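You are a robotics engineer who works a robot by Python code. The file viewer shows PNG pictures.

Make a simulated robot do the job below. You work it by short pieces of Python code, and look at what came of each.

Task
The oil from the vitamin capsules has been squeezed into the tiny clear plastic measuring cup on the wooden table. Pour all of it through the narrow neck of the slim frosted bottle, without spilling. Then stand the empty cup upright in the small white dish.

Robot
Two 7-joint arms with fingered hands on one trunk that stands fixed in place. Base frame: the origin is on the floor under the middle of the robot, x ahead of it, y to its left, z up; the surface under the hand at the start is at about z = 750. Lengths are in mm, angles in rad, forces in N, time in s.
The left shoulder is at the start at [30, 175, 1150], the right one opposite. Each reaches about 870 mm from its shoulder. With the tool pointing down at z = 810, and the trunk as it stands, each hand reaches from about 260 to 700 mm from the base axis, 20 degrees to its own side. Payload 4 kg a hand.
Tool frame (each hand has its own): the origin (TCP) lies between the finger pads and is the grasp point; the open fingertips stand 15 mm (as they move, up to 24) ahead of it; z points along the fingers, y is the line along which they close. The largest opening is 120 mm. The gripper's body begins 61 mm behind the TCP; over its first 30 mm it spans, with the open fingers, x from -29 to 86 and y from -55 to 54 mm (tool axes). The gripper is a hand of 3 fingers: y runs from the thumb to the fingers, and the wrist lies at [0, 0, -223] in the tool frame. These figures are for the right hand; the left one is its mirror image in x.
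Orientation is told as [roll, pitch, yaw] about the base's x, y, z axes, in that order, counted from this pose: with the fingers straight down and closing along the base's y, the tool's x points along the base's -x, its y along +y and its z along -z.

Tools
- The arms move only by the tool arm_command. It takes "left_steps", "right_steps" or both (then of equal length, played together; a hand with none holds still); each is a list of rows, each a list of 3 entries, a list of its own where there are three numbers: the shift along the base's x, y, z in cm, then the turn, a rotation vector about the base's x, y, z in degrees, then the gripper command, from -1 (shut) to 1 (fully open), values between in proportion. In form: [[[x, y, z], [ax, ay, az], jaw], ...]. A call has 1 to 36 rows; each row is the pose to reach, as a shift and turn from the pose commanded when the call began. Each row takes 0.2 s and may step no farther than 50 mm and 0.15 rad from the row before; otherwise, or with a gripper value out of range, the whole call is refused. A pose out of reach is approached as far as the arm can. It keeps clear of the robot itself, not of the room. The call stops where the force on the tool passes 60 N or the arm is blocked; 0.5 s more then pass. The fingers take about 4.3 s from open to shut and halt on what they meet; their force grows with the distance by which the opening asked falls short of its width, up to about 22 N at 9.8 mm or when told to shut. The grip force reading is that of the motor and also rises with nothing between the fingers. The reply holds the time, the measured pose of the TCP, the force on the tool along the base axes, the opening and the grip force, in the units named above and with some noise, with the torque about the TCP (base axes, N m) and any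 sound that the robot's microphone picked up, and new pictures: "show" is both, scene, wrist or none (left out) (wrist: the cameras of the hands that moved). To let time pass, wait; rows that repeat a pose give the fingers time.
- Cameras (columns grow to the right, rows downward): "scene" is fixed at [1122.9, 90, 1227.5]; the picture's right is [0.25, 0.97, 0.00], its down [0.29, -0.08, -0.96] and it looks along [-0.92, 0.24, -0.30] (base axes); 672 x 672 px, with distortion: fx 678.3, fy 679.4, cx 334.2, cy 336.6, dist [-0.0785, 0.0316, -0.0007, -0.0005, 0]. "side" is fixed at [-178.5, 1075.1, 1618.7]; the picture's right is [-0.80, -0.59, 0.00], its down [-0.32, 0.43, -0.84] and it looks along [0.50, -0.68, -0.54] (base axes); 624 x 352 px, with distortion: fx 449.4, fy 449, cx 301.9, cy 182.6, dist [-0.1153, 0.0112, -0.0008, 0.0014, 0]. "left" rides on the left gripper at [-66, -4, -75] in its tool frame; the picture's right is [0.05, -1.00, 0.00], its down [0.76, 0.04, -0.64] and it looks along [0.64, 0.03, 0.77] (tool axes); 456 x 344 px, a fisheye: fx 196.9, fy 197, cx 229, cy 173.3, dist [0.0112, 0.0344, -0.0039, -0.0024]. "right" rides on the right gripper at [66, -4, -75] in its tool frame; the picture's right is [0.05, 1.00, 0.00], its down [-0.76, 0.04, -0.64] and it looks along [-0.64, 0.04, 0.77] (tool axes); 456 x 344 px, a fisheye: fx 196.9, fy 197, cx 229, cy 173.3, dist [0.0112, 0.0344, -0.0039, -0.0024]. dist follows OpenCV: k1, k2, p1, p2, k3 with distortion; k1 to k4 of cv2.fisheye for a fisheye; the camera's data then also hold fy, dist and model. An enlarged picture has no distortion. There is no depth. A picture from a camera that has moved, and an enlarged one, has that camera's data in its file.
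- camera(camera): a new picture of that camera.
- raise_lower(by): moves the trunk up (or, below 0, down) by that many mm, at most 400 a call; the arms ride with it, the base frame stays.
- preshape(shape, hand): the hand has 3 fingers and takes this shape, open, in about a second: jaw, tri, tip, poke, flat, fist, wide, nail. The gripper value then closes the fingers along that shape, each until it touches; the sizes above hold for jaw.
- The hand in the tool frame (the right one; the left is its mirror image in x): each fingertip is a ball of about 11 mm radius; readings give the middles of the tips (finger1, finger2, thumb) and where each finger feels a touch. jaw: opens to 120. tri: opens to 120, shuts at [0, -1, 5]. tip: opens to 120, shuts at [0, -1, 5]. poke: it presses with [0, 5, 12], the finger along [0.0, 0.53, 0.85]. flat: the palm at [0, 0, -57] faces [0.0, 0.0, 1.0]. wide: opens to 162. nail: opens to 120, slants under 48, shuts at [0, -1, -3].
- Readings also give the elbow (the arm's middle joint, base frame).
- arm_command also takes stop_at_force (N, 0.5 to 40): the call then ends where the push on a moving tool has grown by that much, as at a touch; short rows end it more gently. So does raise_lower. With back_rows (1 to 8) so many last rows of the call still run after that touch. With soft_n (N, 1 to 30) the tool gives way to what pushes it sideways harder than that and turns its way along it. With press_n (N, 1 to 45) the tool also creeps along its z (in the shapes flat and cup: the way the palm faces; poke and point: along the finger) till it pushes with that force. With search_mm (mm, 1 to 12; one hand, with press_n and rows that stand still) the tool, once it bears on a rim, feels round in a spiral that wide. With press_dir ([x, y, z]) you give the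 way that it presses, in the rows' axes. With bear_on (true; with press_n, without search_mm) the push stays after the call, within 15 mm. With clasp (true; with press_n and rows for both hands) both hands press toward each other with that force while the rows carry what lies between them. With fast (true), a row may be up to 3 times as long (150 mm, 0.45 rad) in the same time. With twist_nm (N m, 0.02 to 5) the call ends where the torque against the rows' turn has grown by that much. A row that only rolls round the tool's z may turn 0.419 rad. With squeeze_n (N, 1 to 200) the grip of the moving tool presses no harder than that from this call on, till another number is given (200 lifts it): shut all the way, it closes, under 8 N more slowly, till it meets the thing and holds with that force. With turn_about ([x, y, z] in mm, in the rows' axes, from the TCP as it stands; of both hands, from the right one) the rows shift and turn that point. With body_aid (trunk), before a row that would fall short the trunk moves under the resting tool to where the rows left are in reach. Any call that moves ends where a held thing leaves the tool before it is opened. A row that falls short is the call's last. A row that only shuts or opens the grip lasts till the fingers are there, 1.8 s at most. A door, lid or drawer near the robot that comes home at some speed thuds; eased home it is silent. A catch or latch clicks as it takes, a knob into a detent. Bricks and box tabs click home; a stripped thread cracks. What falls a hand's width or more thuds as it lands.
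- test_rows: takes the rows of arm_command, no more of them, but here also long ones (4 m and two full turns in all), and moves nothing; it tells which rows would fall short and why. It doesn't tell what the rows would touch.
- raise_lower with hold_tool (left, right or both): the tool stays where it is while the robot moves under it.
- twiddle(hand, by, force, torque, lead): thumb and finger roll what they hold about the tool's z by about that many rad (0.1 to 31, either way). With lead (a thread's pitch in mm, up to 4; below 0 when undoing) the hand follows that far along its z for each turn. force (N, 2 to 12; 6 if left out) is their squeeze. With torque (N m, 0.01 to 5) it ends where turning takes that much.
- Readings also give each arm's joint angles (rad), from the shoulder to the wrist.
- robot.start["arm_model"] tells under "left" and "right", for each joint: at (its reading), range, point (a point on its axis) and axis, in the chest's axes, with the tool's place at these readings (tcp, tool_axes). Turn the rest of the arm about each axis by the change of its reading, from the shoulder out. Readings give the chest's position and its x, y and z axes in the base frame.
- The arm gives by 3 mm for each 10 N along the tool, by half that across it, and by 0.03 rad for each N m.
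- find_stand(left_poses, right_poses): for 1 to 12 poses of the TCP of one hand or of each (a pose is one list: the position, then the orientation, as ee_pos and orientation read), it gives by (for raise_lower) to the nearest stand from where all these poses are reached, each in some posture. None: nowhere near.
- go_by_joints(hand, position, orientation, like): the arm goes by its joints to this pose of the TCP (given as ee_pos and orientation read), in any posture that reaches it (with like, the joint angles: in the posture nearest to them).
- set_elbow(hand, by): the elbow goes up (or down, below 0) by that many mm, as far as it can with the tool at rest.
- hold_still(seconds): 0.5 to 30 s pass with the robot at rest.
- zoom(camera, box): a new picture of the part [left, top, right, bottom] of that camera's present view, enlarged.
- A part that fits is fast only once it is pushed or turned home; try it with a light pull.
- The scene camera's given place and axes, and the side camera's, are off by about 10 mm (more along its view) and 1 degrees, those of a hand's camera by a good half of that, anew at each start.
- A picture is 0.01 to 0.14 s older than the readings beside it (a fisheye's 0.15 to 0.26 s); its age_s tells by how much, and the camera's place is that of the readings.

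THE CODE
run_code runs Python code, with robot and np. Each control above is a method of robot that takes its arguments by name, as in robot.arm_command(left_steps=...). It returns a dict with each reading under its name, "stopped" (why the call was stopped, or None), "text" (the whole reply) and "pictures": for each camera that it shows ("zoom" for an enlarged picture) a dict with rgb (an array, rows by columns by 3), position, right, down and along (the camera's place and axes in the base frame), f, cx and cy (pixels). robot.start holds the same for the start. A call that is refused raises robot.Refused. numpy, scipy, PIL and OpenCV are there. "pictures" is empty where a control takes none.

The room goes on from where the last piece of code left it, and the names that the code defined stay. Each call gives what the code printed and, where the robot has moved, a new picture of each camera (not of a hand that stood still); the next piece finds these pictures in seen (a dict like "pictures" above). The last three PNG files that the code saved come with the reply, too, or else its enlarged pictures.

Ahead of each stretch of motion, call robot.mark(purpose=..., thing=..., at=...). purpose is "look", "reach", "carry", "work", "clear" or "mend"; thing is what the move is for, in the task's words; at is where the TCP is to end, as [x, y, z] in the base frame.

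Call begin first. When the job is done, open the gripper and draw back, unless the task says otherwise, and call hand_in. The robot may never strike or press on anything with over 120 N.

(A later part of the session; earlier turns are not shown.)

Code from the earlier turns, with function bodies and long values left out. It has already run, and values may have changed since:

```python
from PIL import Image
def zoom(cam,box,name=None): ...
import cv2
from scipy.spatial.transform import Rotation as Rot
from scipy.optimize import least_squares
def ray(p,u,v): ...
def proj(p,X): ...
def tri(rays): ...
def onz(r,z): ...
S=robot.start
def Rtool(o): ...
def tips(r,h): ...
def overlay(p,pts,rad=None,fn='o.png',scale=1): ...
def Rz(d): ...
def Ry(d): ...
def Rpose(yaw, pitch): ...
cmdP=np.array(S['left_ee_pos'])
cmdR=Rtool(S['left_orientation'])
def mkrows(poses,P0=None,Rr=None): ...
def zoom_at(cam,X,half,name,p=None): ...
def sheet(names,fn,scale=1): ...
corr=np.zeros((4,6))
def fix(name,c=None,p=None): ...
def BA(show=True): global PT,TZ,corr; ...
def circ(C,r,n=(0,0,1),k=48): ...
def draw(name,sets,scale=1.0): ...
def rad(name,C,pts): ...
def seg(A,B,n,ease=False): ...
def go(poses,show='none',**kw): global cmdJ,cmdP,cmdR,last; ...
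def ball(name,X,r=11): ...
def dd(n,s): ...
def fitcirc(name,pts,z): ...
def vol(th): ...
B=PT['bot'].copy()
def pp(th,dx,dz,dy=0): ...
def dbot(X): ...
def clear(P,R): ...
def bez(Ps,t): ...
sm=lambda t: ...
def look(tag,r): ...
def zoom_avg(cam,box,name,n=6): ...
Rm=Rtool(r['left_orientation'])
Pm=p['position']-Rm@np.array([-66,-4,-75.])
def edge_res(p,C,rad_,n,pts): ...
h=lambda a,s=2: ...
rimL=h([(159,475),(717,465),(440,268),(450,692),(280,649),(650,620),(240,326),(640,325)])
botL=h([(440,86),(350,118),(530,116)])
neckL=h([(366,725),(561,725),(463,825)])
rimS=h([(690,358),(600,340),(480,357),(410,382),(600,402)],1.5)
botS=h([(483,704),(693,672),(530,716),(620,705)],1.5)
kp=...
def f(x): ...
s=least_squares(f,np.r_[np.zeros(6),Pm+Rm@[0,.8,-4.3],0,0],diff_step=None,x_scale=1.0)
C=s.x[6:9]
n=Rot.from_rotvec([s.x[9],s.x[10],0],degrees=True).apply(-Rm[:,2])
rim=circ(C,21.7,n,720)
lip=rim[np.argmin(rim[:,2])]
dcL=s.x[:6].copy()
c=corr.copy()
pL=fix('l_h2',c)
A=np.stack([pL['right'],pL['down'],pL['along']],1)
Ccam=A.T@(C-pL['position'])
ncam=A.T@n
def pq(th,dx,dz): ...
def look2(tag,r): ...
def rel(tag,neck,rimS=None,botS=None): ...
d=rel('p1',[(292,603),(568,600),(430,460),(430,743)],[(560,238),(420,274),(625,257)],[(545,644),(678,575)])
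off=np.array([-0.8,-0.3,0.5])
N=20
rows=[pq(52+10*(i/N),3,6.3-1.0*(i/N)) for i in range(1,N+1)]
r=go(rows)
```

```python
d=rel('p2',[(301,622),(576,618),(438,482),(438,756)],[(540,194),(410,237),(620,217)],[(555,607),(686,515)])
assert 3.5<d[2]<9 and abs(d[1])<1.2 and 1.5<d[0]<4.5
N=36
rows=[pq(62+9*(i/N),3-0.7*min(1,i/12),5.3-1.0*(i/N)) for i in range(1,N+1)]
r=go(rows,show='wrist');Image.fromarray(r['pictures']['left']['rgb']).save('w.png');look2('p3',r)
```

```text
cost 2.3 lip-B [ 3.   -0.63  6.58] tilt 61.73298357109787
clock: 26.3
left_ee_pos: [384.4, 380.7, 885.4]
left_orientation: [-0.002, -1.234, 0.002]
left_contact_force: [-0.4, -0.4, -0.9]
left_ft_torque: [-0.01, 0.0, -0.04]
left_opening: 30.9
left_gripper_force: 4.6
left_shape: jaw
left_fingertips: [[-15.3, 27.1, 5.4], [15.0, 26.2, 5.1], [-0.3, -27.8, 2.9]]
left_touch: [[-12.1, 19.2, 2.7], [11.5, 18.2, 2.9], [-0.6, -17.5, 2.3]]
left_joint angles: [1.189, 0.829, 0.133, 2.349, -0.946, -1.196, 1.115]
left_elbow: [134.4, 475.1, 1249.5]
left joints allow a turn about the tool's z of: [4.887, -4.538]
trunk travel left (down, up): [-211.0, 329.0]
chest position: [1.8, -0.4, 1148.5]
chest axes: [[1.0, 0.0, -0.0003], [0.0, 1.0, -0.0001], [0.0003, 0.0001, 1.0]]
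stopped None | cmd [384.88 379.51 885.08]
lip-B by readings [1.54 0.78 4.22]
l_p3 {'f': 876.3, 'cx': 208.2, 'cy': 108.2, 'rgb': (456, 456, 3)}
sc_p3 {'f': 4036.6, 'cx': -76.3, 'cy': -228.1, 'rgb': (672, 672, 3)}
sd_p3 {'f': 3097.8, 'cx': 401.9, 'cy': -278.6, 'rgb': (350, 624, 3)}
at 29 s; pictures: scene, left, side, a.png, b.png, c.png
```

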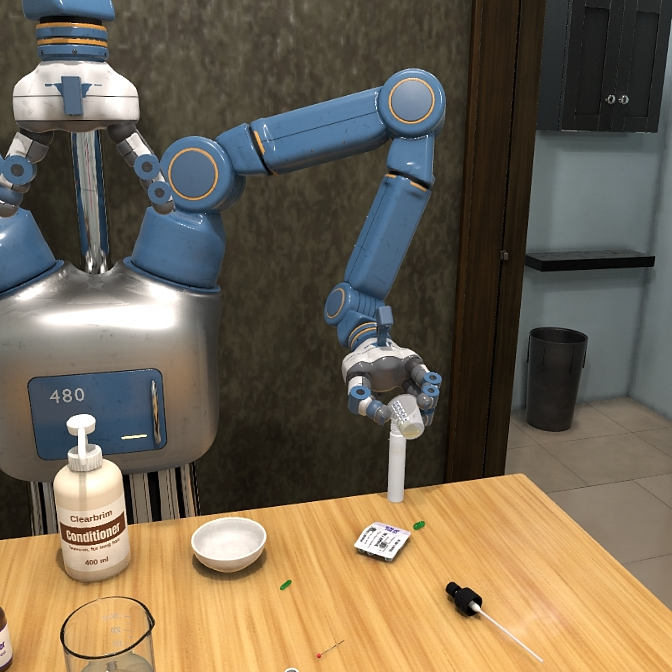

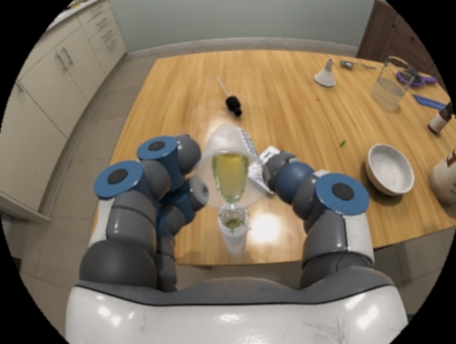

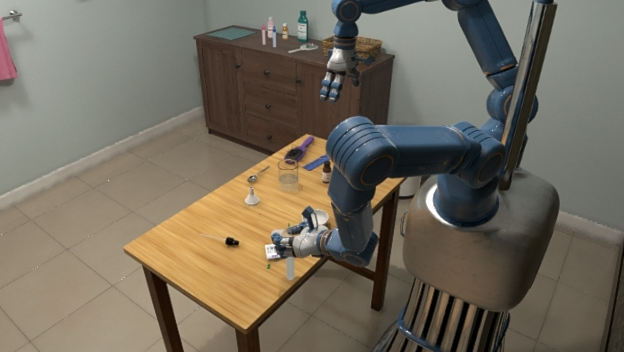

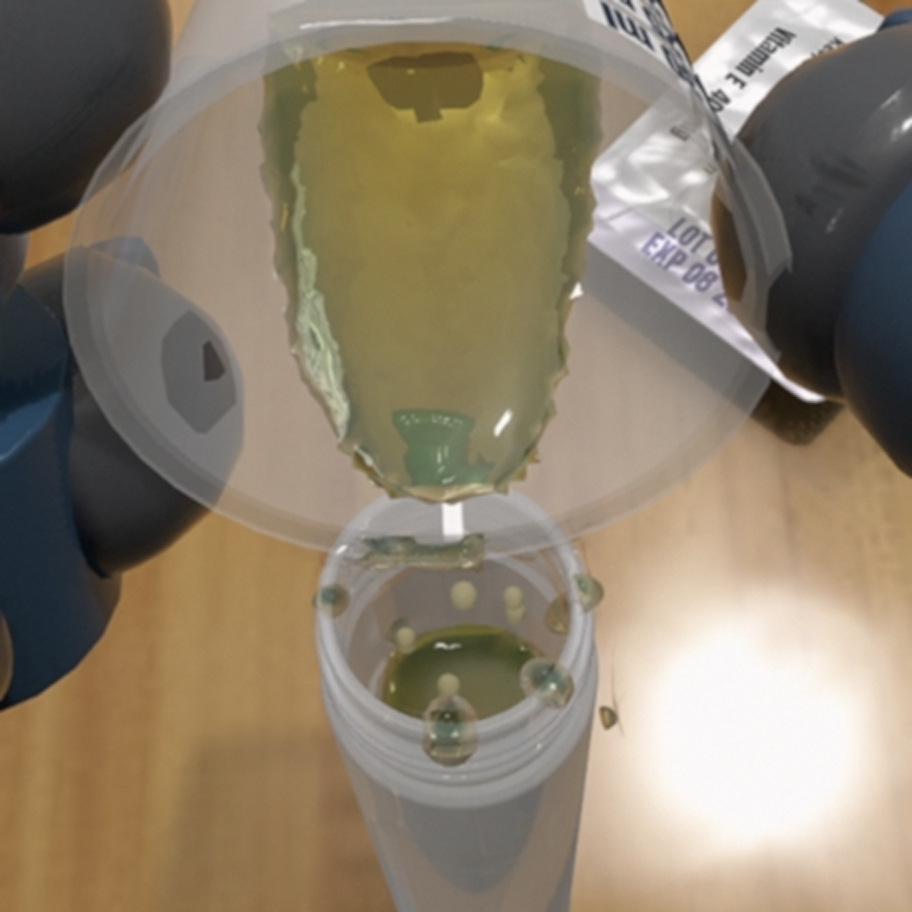

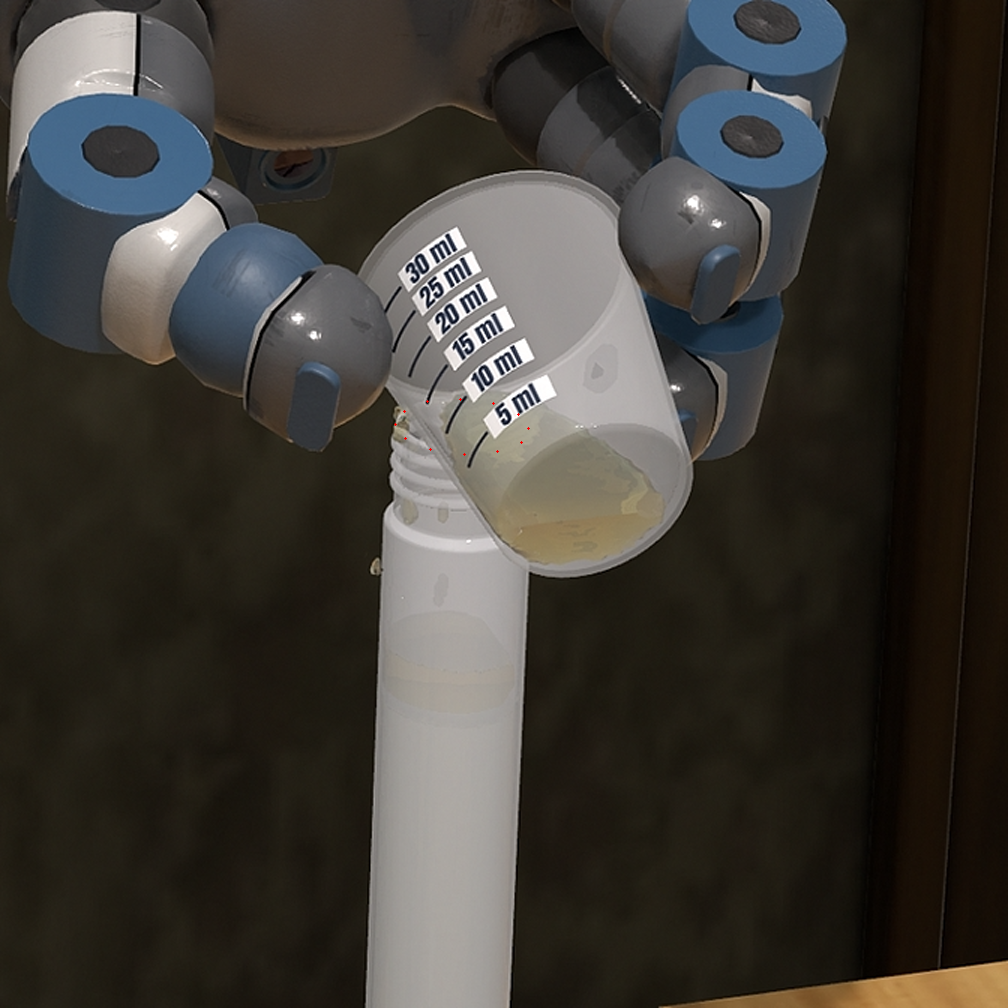

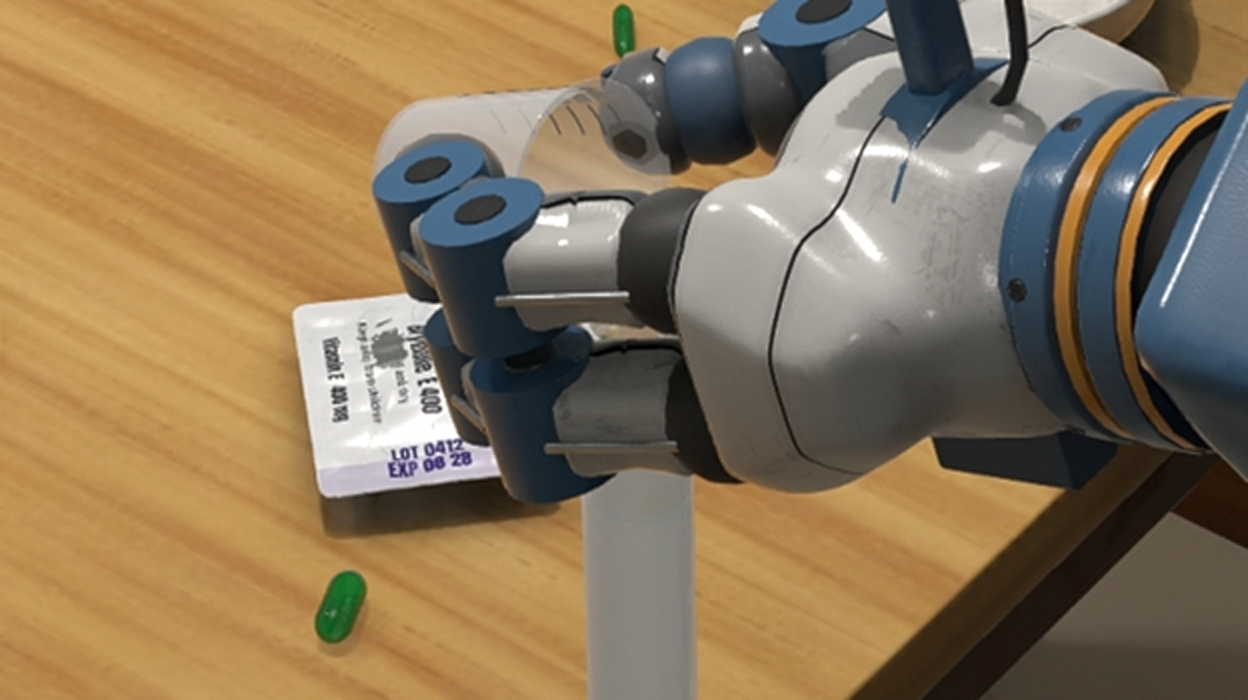

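```python
d=rel('p3',[(318,610),(586,606),(452,486),(452,738)],[(530,170),(410,214),(615,203)],[(560,577),(692,475)])
w=np.array(Image.open('w.png'))[150:260,180:290];Image.fromarray(cv2.resize(w,None,fx=8,fy=8,interpolation=cv2.INTER_CUBIC)).save('a.png')
zoom('left',[185,185,281,281],'l_t3');Image.fromarray(draw('l_t3',[],2)).save('b.png')
zoom('scene',[342,415,454,527],'sc_t3');Image.fromarray(draw('sc_t3',[],1.5)).save('c.png')
print([(t,dx,dz,clear(*pp(t,dx,dz)[:2])) for t in (71,74,78,85,100) for dx,dz in((3.5,3),(3.5,2))])
```

```text
cost 19.9 lip-B [2.08 0.36 4.67] tilt 70.69127762965844
l_t3 {'f': 815.0, 'cx': 208.3, 'cy': -48.5, 'rgb': (456, 456, 3)}
sc_t3 {'f': 4018.6, 'cx': -45.5, 'cy': -464.6, 'rgb': (672, 672, 3)}
[(71, 3.5, 3, (2.7, 9.2)), (71, 3.5, 2, (1.8, 8.9)), (74, 3.5, 3, (2.8, 9.4)), (74, 3.5, 2, (1.8, 9.0)), (78, 3.5, 3, (2.8, 9.5)), (78, 3.5, 2, (1.8, 9.1)), (85, 3.5, 3, (2.8, 9.7)), (85, 3.5, 2, (1.8, 9.3)), (100, 3.5, 3, (2.8, 10.1)), (100, 3.5, 2, (1.8, 9.6))]
at 30 s; pictures: a.png, b.png, c.png
```

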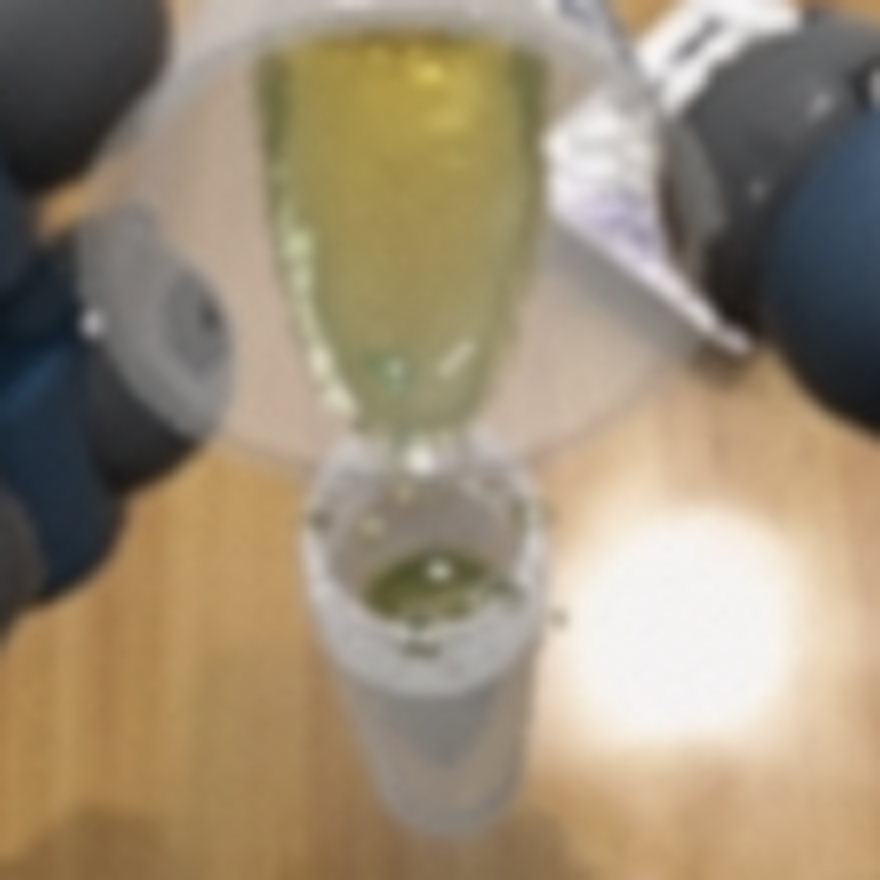

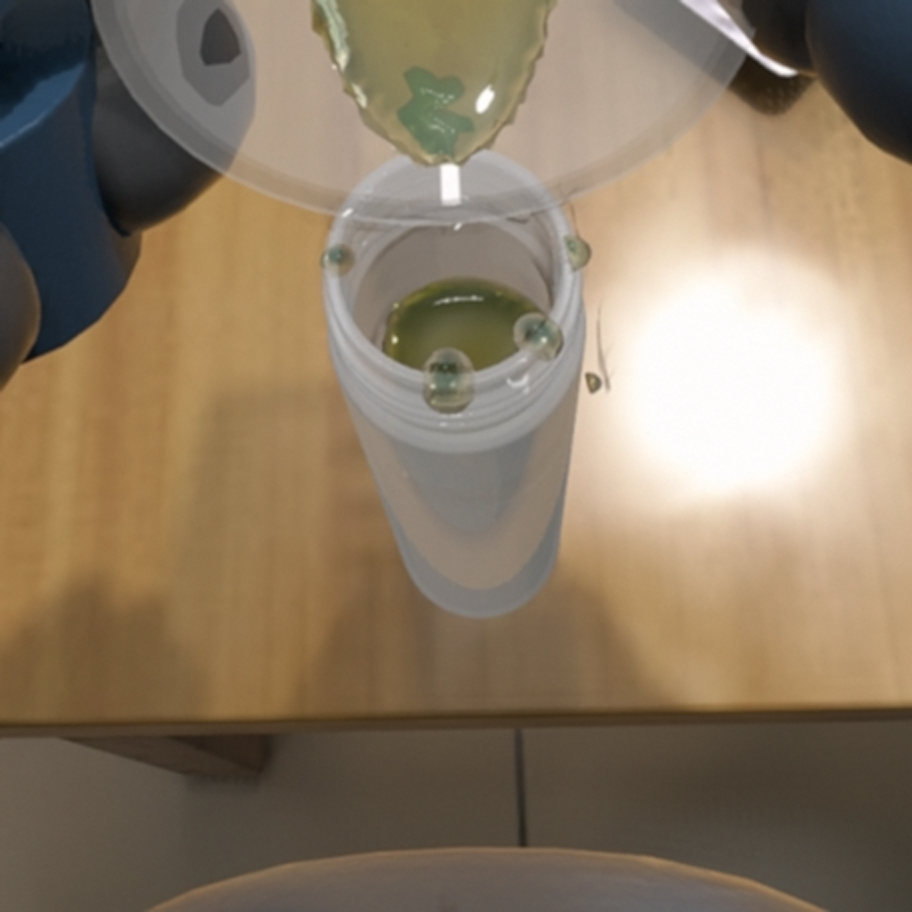

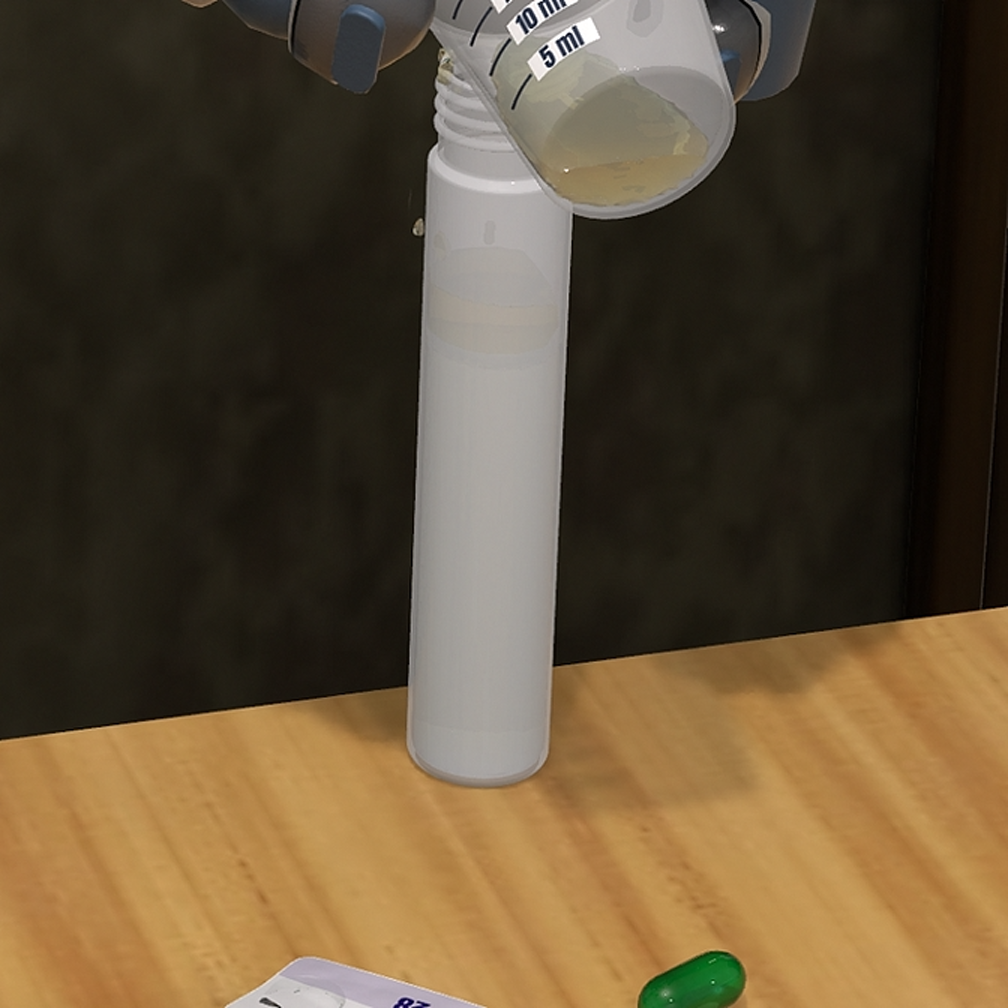

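```python
off=np.array([-0.8,-0.6,0.5])
N=36
rows=[pq(71+7*(i/N),2.3+1.3*min(1,i/5),4.3-1.7*min(1,i/5)) for i in range(1,N+1)]
r=go(rows);look2('p4',r)
```

```text
clock: 37.0
left_ee_pos: [384.3, 380.0, 885.6]
left_orientation: [0.009, -1.358, -0.006]
left_contact_force: [0.1, 0.1, -0.4]
left_ft_torque: [0.02, -0.04, -0.01]
left_opening: 31.2
left_gripper_force: 4.8
left_shape: jaw
left_fingertips: [[-15.3, 27.1, 5.4], [15.0, 26.2, 5.1], [0.0, -27.5, 3.0]]
left_touch: [[-12.1, 19.3, 3.1], [11.2, 19.6, 3.4], [-0.5, -16.9, 1.0]]
left_joint angles: [1.232, 0.92, 0.138, 2.304, -1.04, -1.316, 1.087]
left_elbow: [128.5, 488.1, 1219.2]
left joints allow a turn about the tool's z of: [4.712, -4.189]
trunk travel left (down, up): [-211.0, 329.0]
chest position: [1.8, -0.5, 1148.5]
chest axes: [[1.0, 0.0, -0.0003], [0.0, 1.0, 0.0], [0.0003, 0.0, 1.0]]
stopped None | cmd [383.79 379.21 884.58]
lip-B by readings [3.97 0.11 3.27]
l_p4 {'f': 876.3, 'cx': 208.2, 'cy': 108.2, 'rgb': (456, 456, 3)}
sc_p4 {'f': 4036.6, 'cx': -76.3, 'cy': -228.1, 'rgb': (672, 672, 3)}
sd_p4 {'f': 3097.8, 'cx': 401.9, 'cy': -278.6, 'rgb': (350, 624, 3)}
at 39 s; pictures: scene, left, side, a.png, b.png, c.png
```

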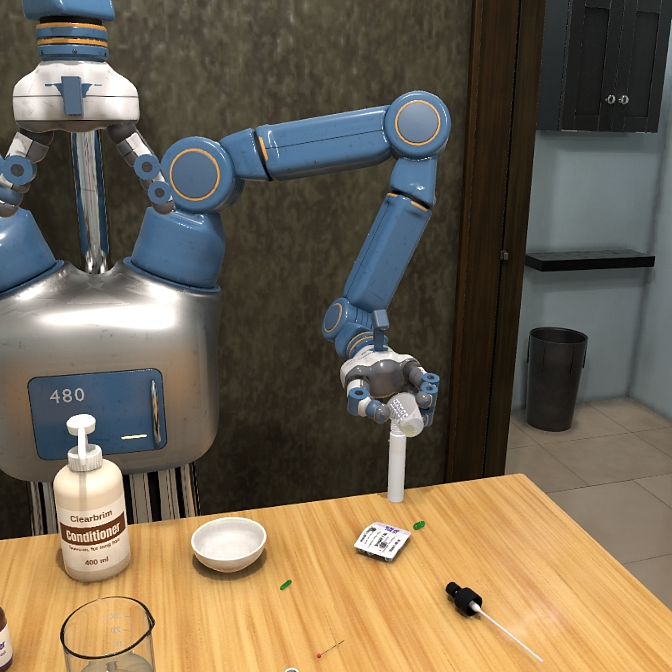

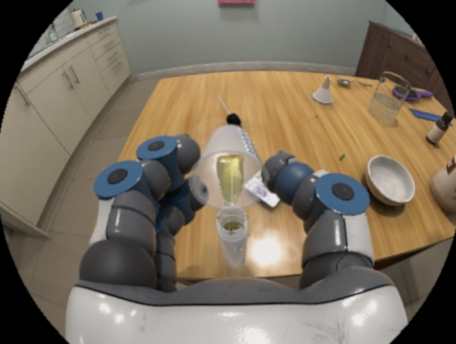

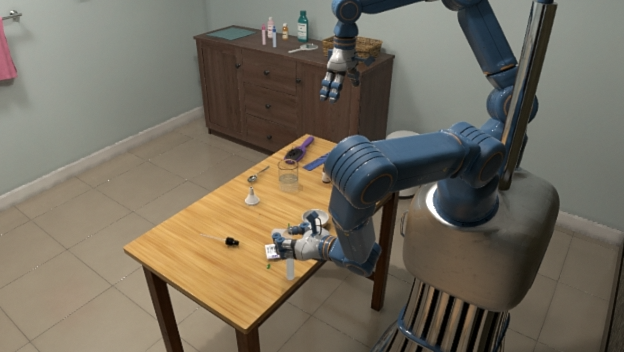

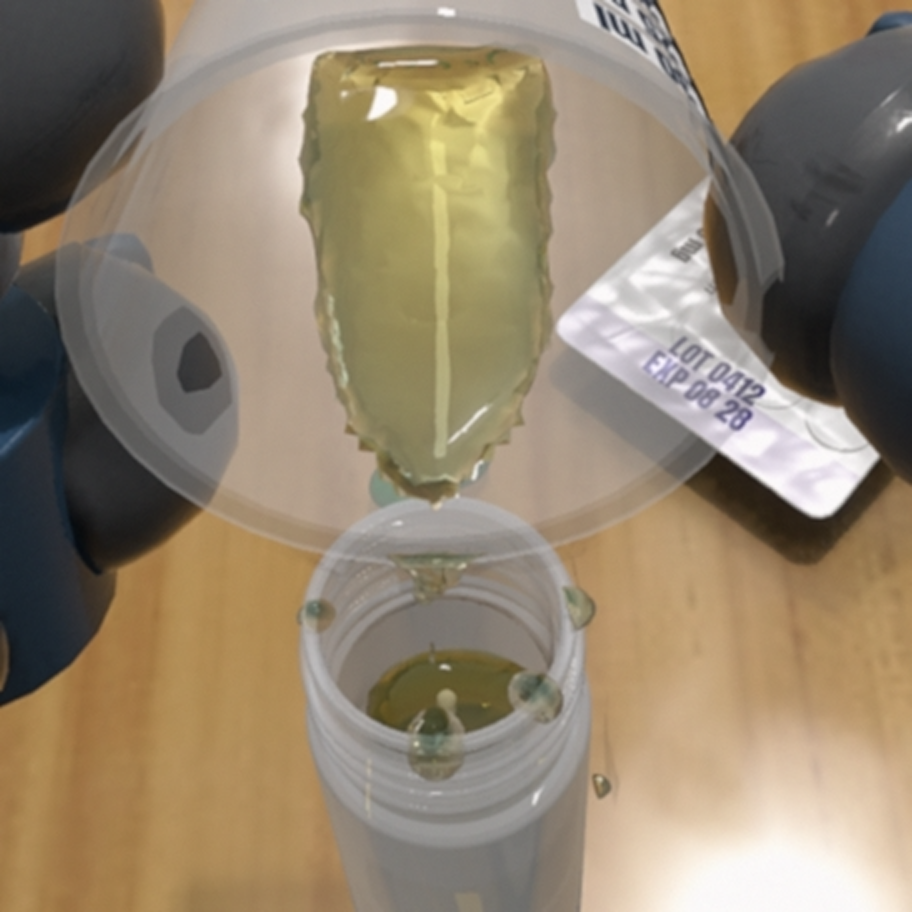

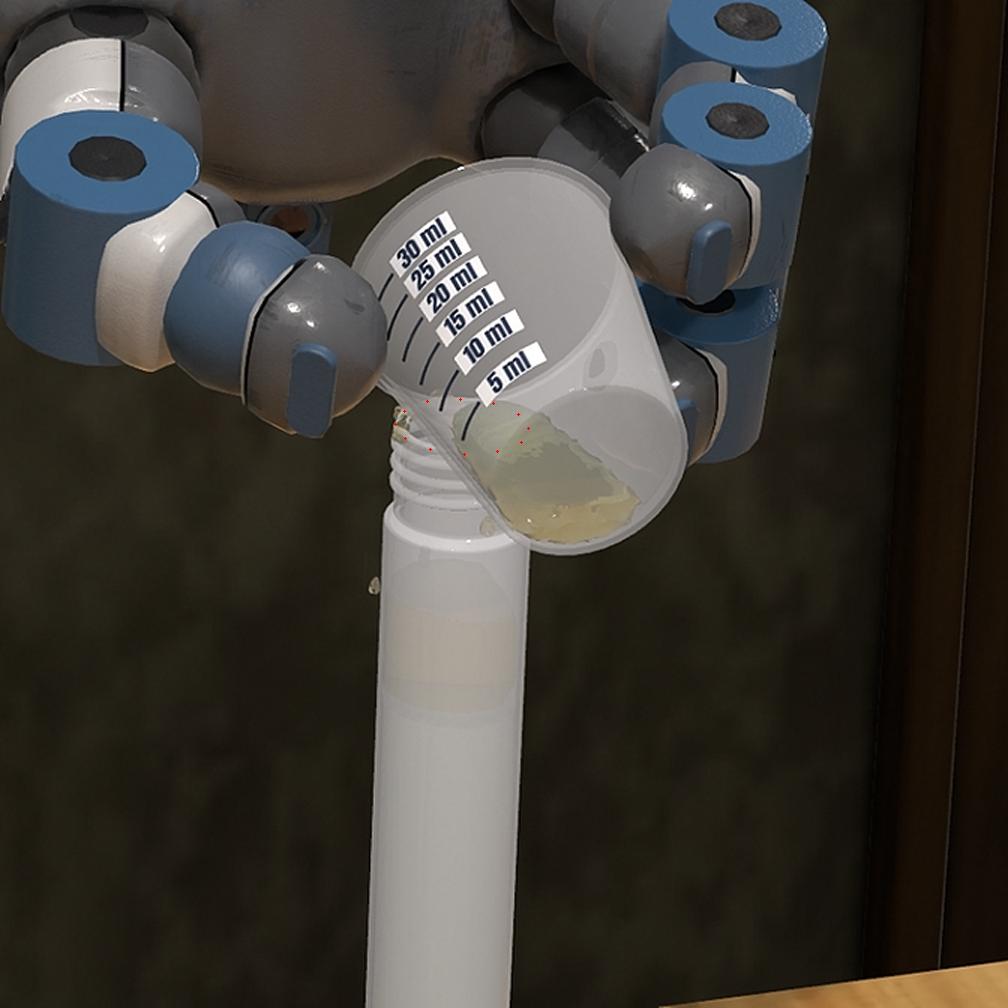

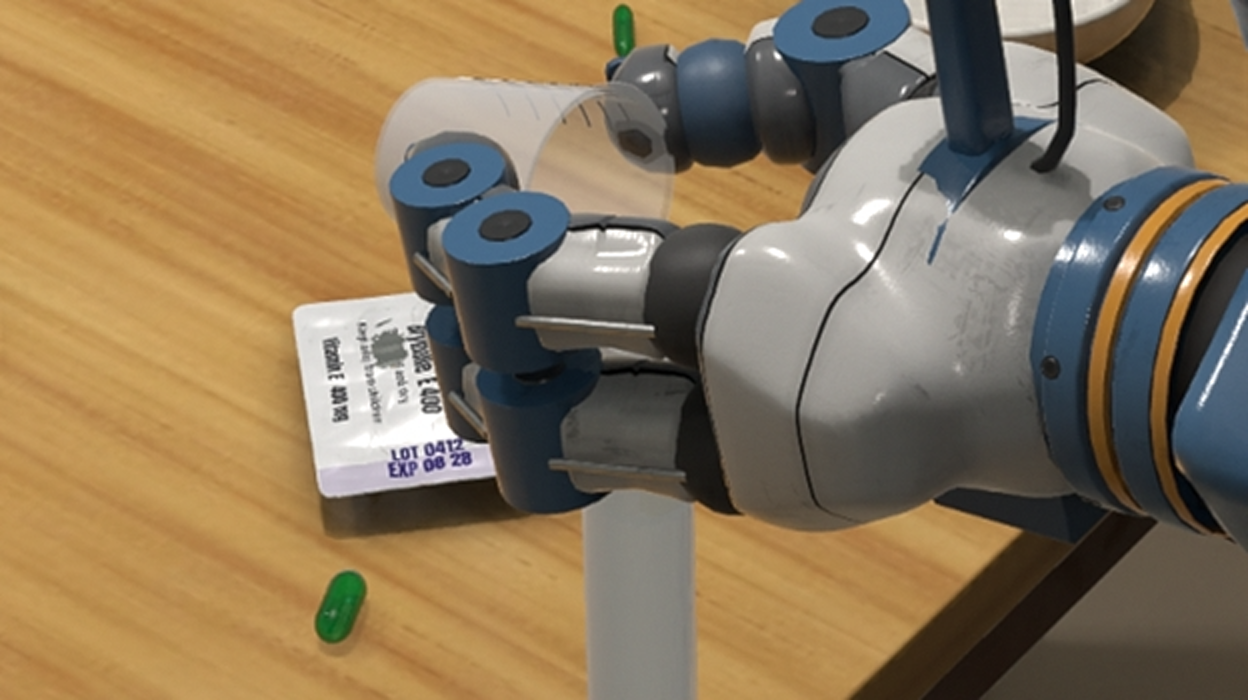

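```python
d=rel('p4',[(301,626),(576,620),(440,497),(440,750)],[(520,157),(400,200),(600,187)],[(565,555),(688,450)])
assert 2.3<d[2]<7 and abs(d[1])<1.2 and 2<d[0]<5
N=36
rows=[pq(78+10*(i/N),3.6,2.6-0.3*min(1,i/8)) for i in range(1,N+1)]
r=go(rows);look2('p5',r)
```

```text
cost 8.4 lip-B [ 2.93 -0.53  3.54] tilt 77.79148025845471
clock: 49.7
left_ee_pos: [378.6, 379.7, 886.1]
left_orientation: [0.022, -1.537, -0.018]
left_contact_force: [0.5, 0.2, 0.2]
left_ft_torque: [0.03, -0.01, 0.0]
left_opening: 30.6
left_gripper_force: 5.0
left_shape: jaw
left_fingertips: [[-15.6, 26.9, 5.1], [15.0, 26.2, 5.1], [0.0, -27.5, 3.0]]
left_touch: [[-11.9, 18.8, 3.4], [11.0, 18.3, 3.7], [0.4, -17.4, 1.8]]
left_joint angles: [1.288, 1.042, 0.143, 2.22, -1.183, -1.468, 1.066]
left_elbow: [120.5, 494.6, 1175.6]
left joints allow a turn about the tool's z of: [4.363, -2.094]
trunk travel left (down, up): [-211.0, 329.0]
chest position: [1.8, -0.4, 1148.5]
chest axes: [[1.0, 0.0, -0.0003], [0.0, 1.0, -0.0001], [0.0003, 0.0001, 1.0]]
stopped None | cmd [380.16 379.21 885.49]
lip-B by readings [ 2.14 -0.21  2.68]
l_p5 {'f': 876.3, 'cx': 208.2, 'cy': 108.2, 'rgb': (456, 456, 3)}
sc_p5 {'f': 4036.6, 'cx': -76.3, 'cy': -228.1, 'rgb': (672, 672, 3)}
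sd_p5 {'f': 3097.8, 'cx': 401.9, 'cy': -278.6, 'rgb': (350, 624, 3)}
at 50 s; pictures: scene, left, side, a.png, b.png, c.png
```

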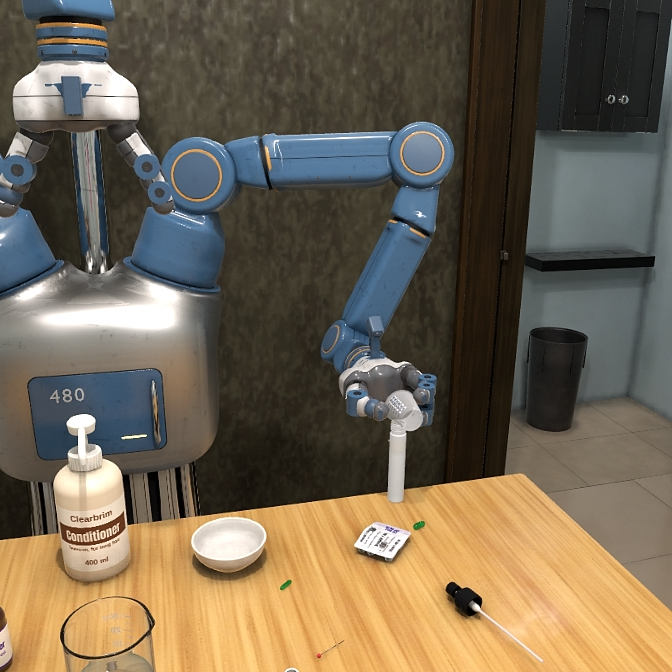

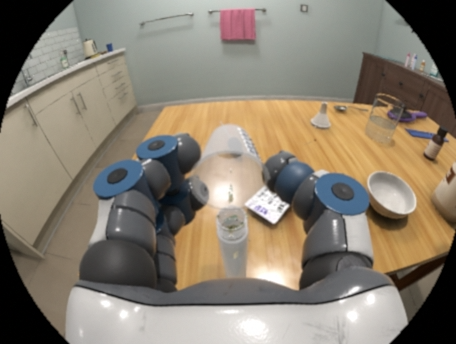

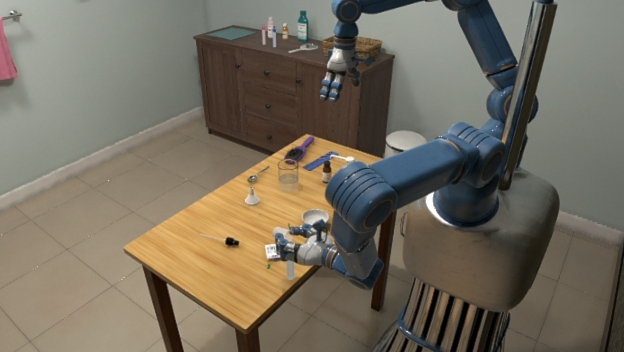

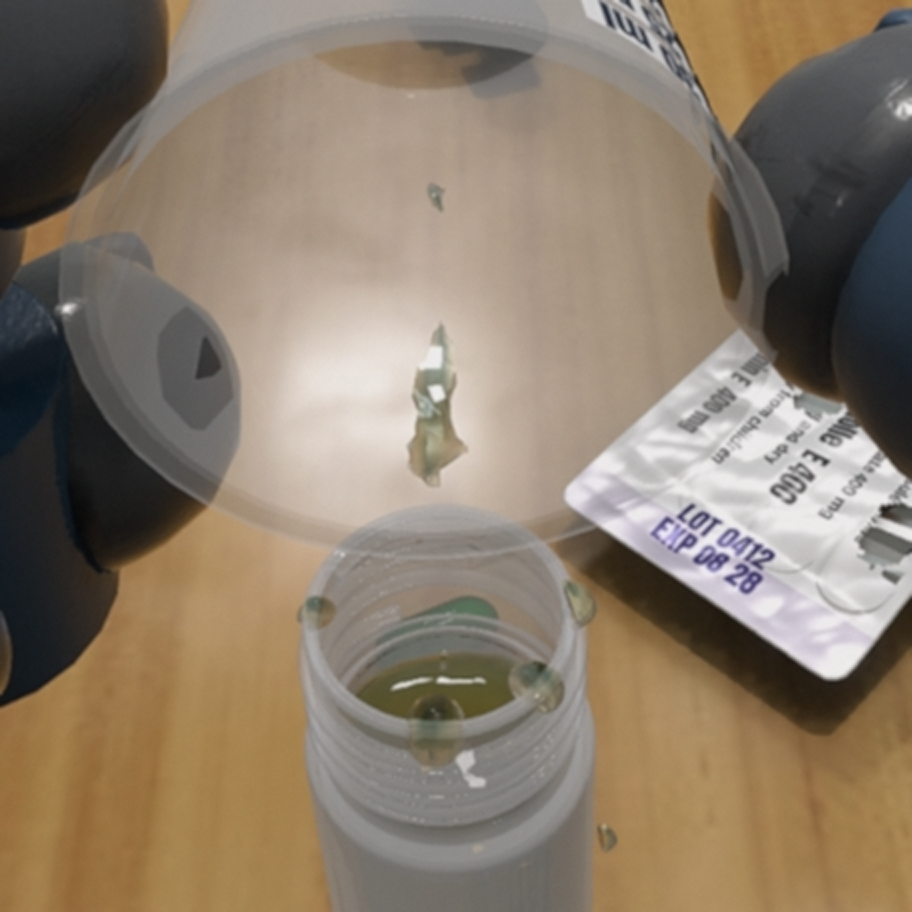

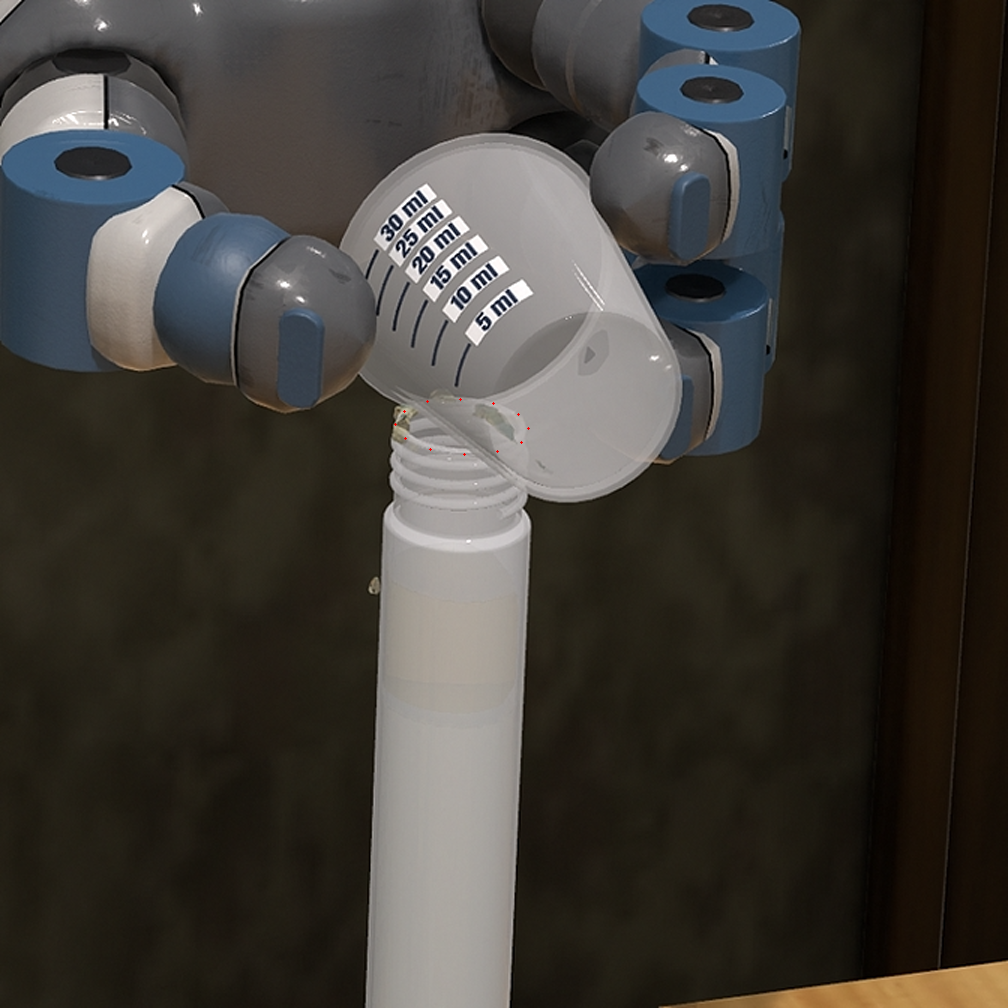

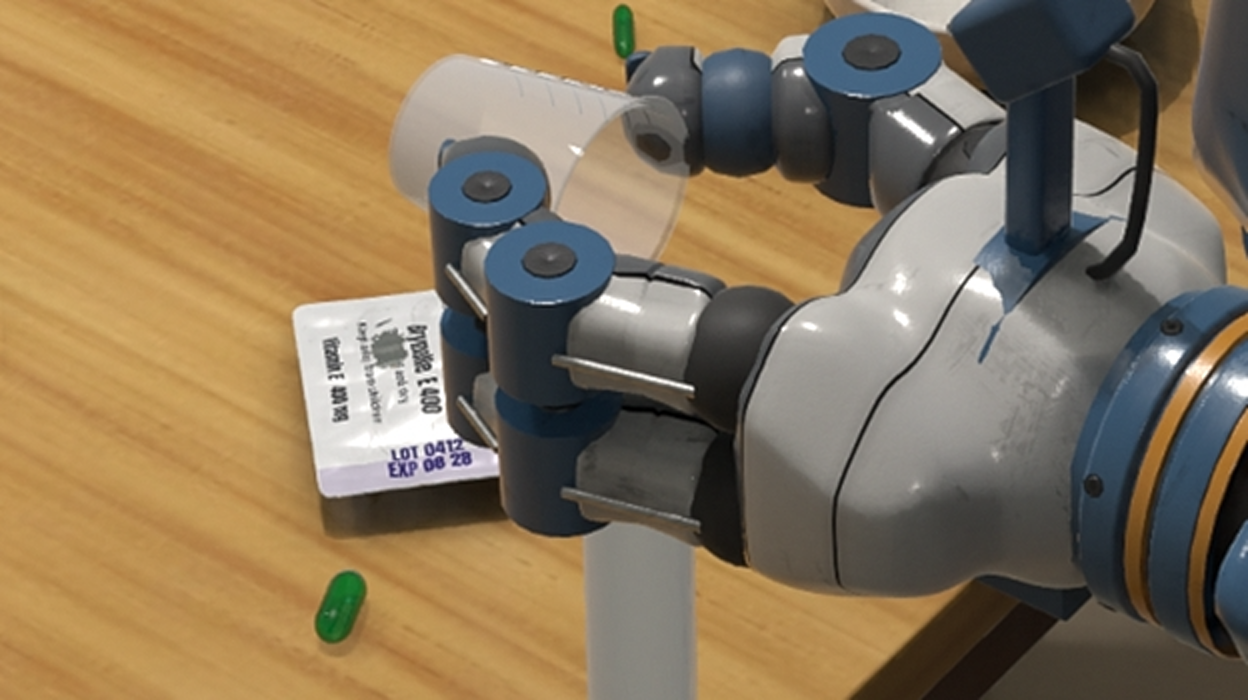

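```python
d=rel('p5',[(301,625),(577,618),(440,504),(440,738)],[(500,134),(380,185),(580,168)],[(565,502),(682,395)])
assert 1.8<d[2]<7 and abs(d[1])<1.5 and 1<d[0]<5
N=20
rows=[pq(88+16*(i/N),3.6+0.4*(i/N),2.3+0.5*(i/N)) for i in range(1,N+1)]
r=go(rows);look2('p6',r)
```

```text
cost 5.2 lip-B [ 2.69 -0.46  3.01] tilt 87.98525832843382
clock: 54.5
left_ee_pos: [374.3, 380.1, 887.6]
left_orientation: [-3.131, -1.325, 3.132]
left_contact_force: [0.2, 0.6, 0.1]
left_ft_torque: [0.01, 0.02, 0.0]
left_opening: 30.7
left_gripper_force: 5.1
left_shape: jaw
left_fingertips: [[-14.4, 27.3, 5.7], [15.0, 26.2, 5.1], [0.0, -27.5, 3.0]]
left_touch: [[-11.2, 18.8, 3.9], [11.2, 17.5, 4.3], [-0.4, -18.1, 2.2]]
left_joint angles: [1.337, 1.225, 0.169, 2.039, -1.379, -1.67, 1.065]
left_elbow: [114.2, 497.2, 1118.6]
left joints allow a turn about the tool's z of: [4.189, -1.92]
trunk travel left (down, up): [-211.0, 329.0]
chest position: [1.9, -0.4, 1148.5]
chest axes: [[1.0, 0.0, -0.0003], [0.0, 1.0, -0.0001], [0.0003, 0.0001, 1.0]]
stopped None | cmd [374.48 379.21 886.55]
lip-B by readings [4.09 0.14 3.89]
l_p6 {'f': 876.3, 'cx': 208.2, 'cy': 108.2, 'rgb': (456, 456, 3)}
sc_p6 {'f': 4036.6, 'cx': -76.3, 'cy': -228.1, 'rgb': (672, 672, 3)}
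sd_p6 {'f': 3097.8, 'cx': 401.9, 'cy': -278.6, 'rgb': (350, 624, 3)}
at 55 s; pictures: scene, left, side, a.png, b.png, c.png
```

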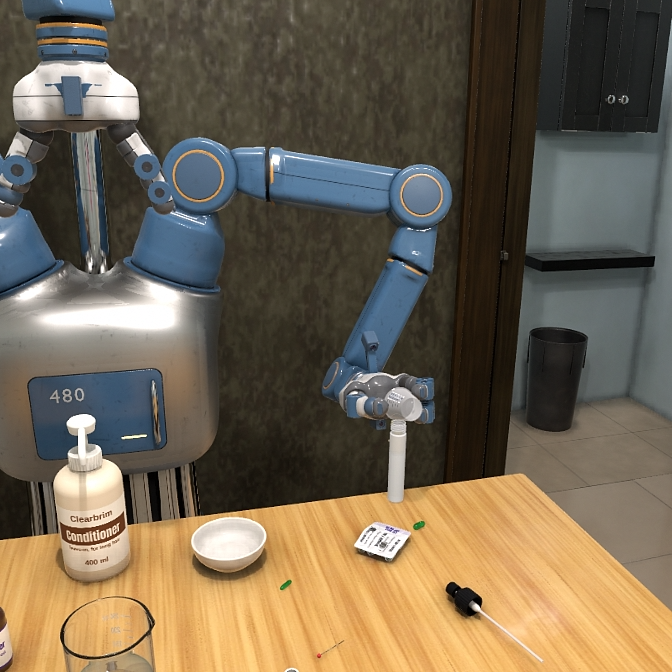

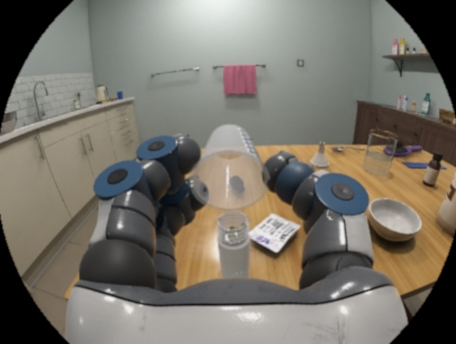

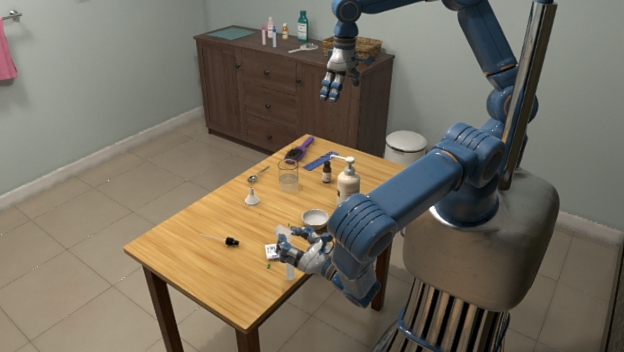

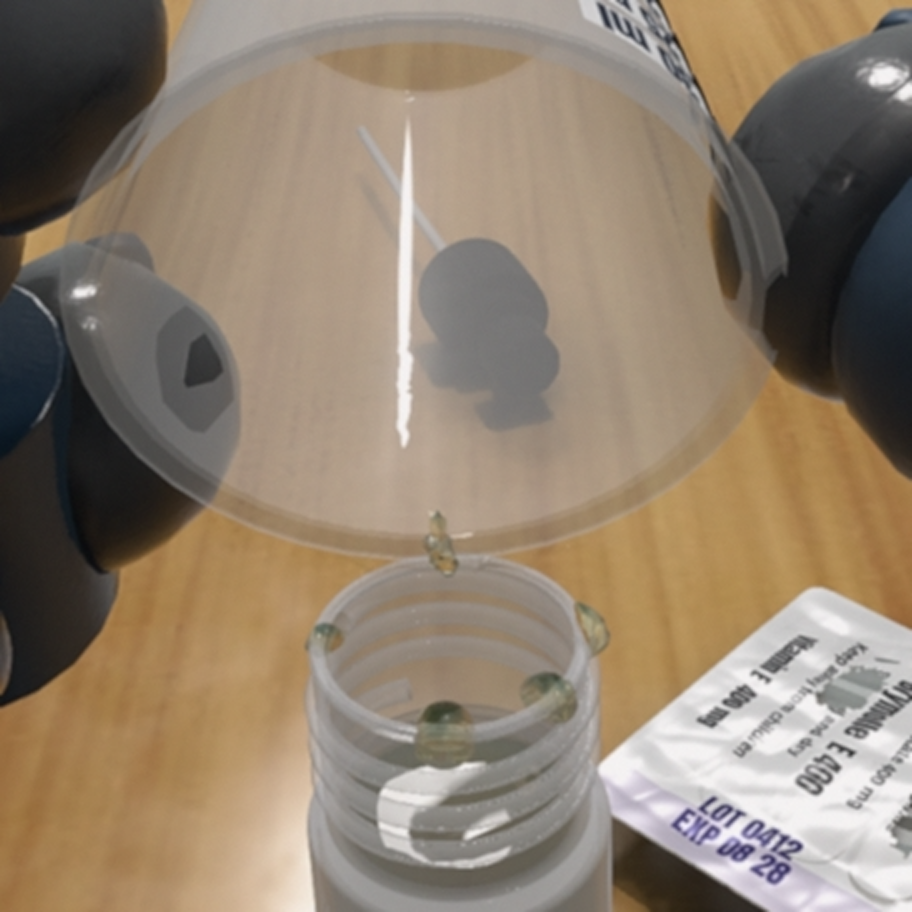

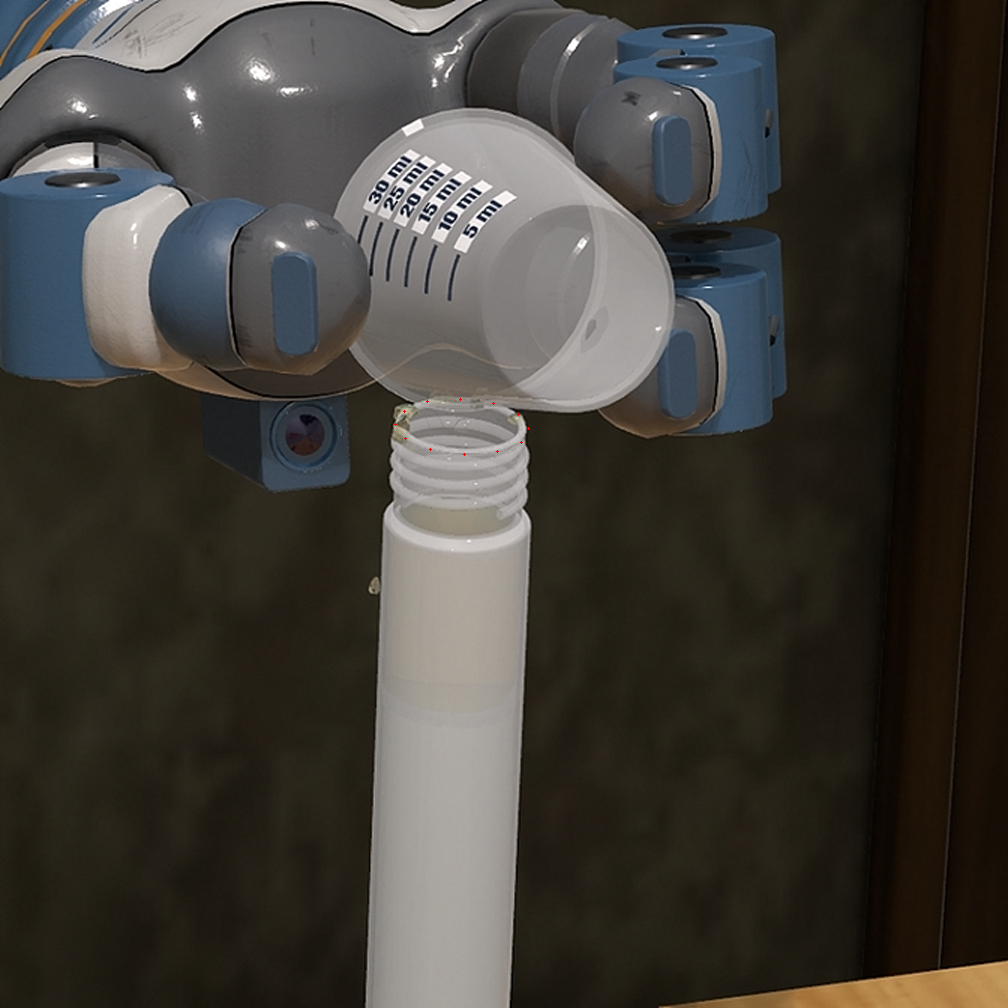

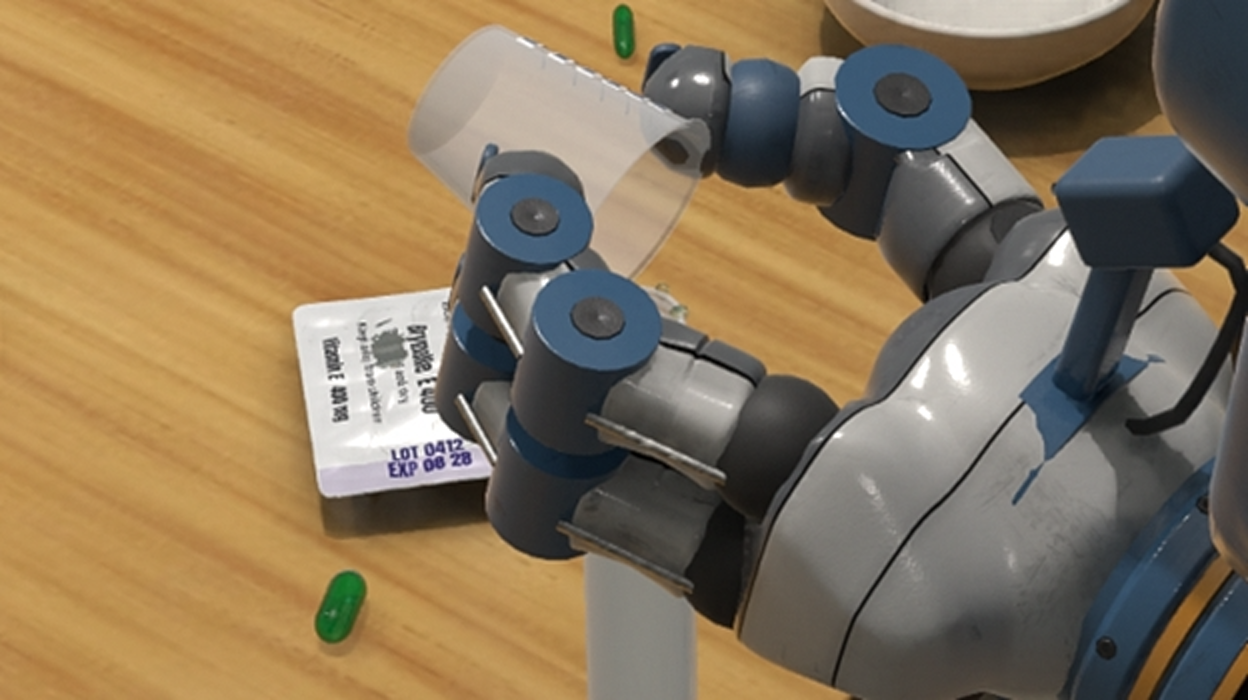

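```python
r=robot.hold_still(seconds=2.5);look2('p7',r)
```

```text
lip-B by readings [4.09 0.35 3.89]
l_p7 {'f': 876.3, 'cx': 208.2, 'cy': 108.2, 'rgb': (456, 456, 3)}
sc_p7 {'f': 4036.6, 'cx': -76.3, 'cy': -228.1, 'rgb': (672, 672, 3)}
sd_p7 {'f': 3097.8, 'cx': 401.9, 'cy': -278.6, 'rgb': (350, 624, 3)}
at 58 s; pictures: scene, side, a.png, b.png, c.png
```

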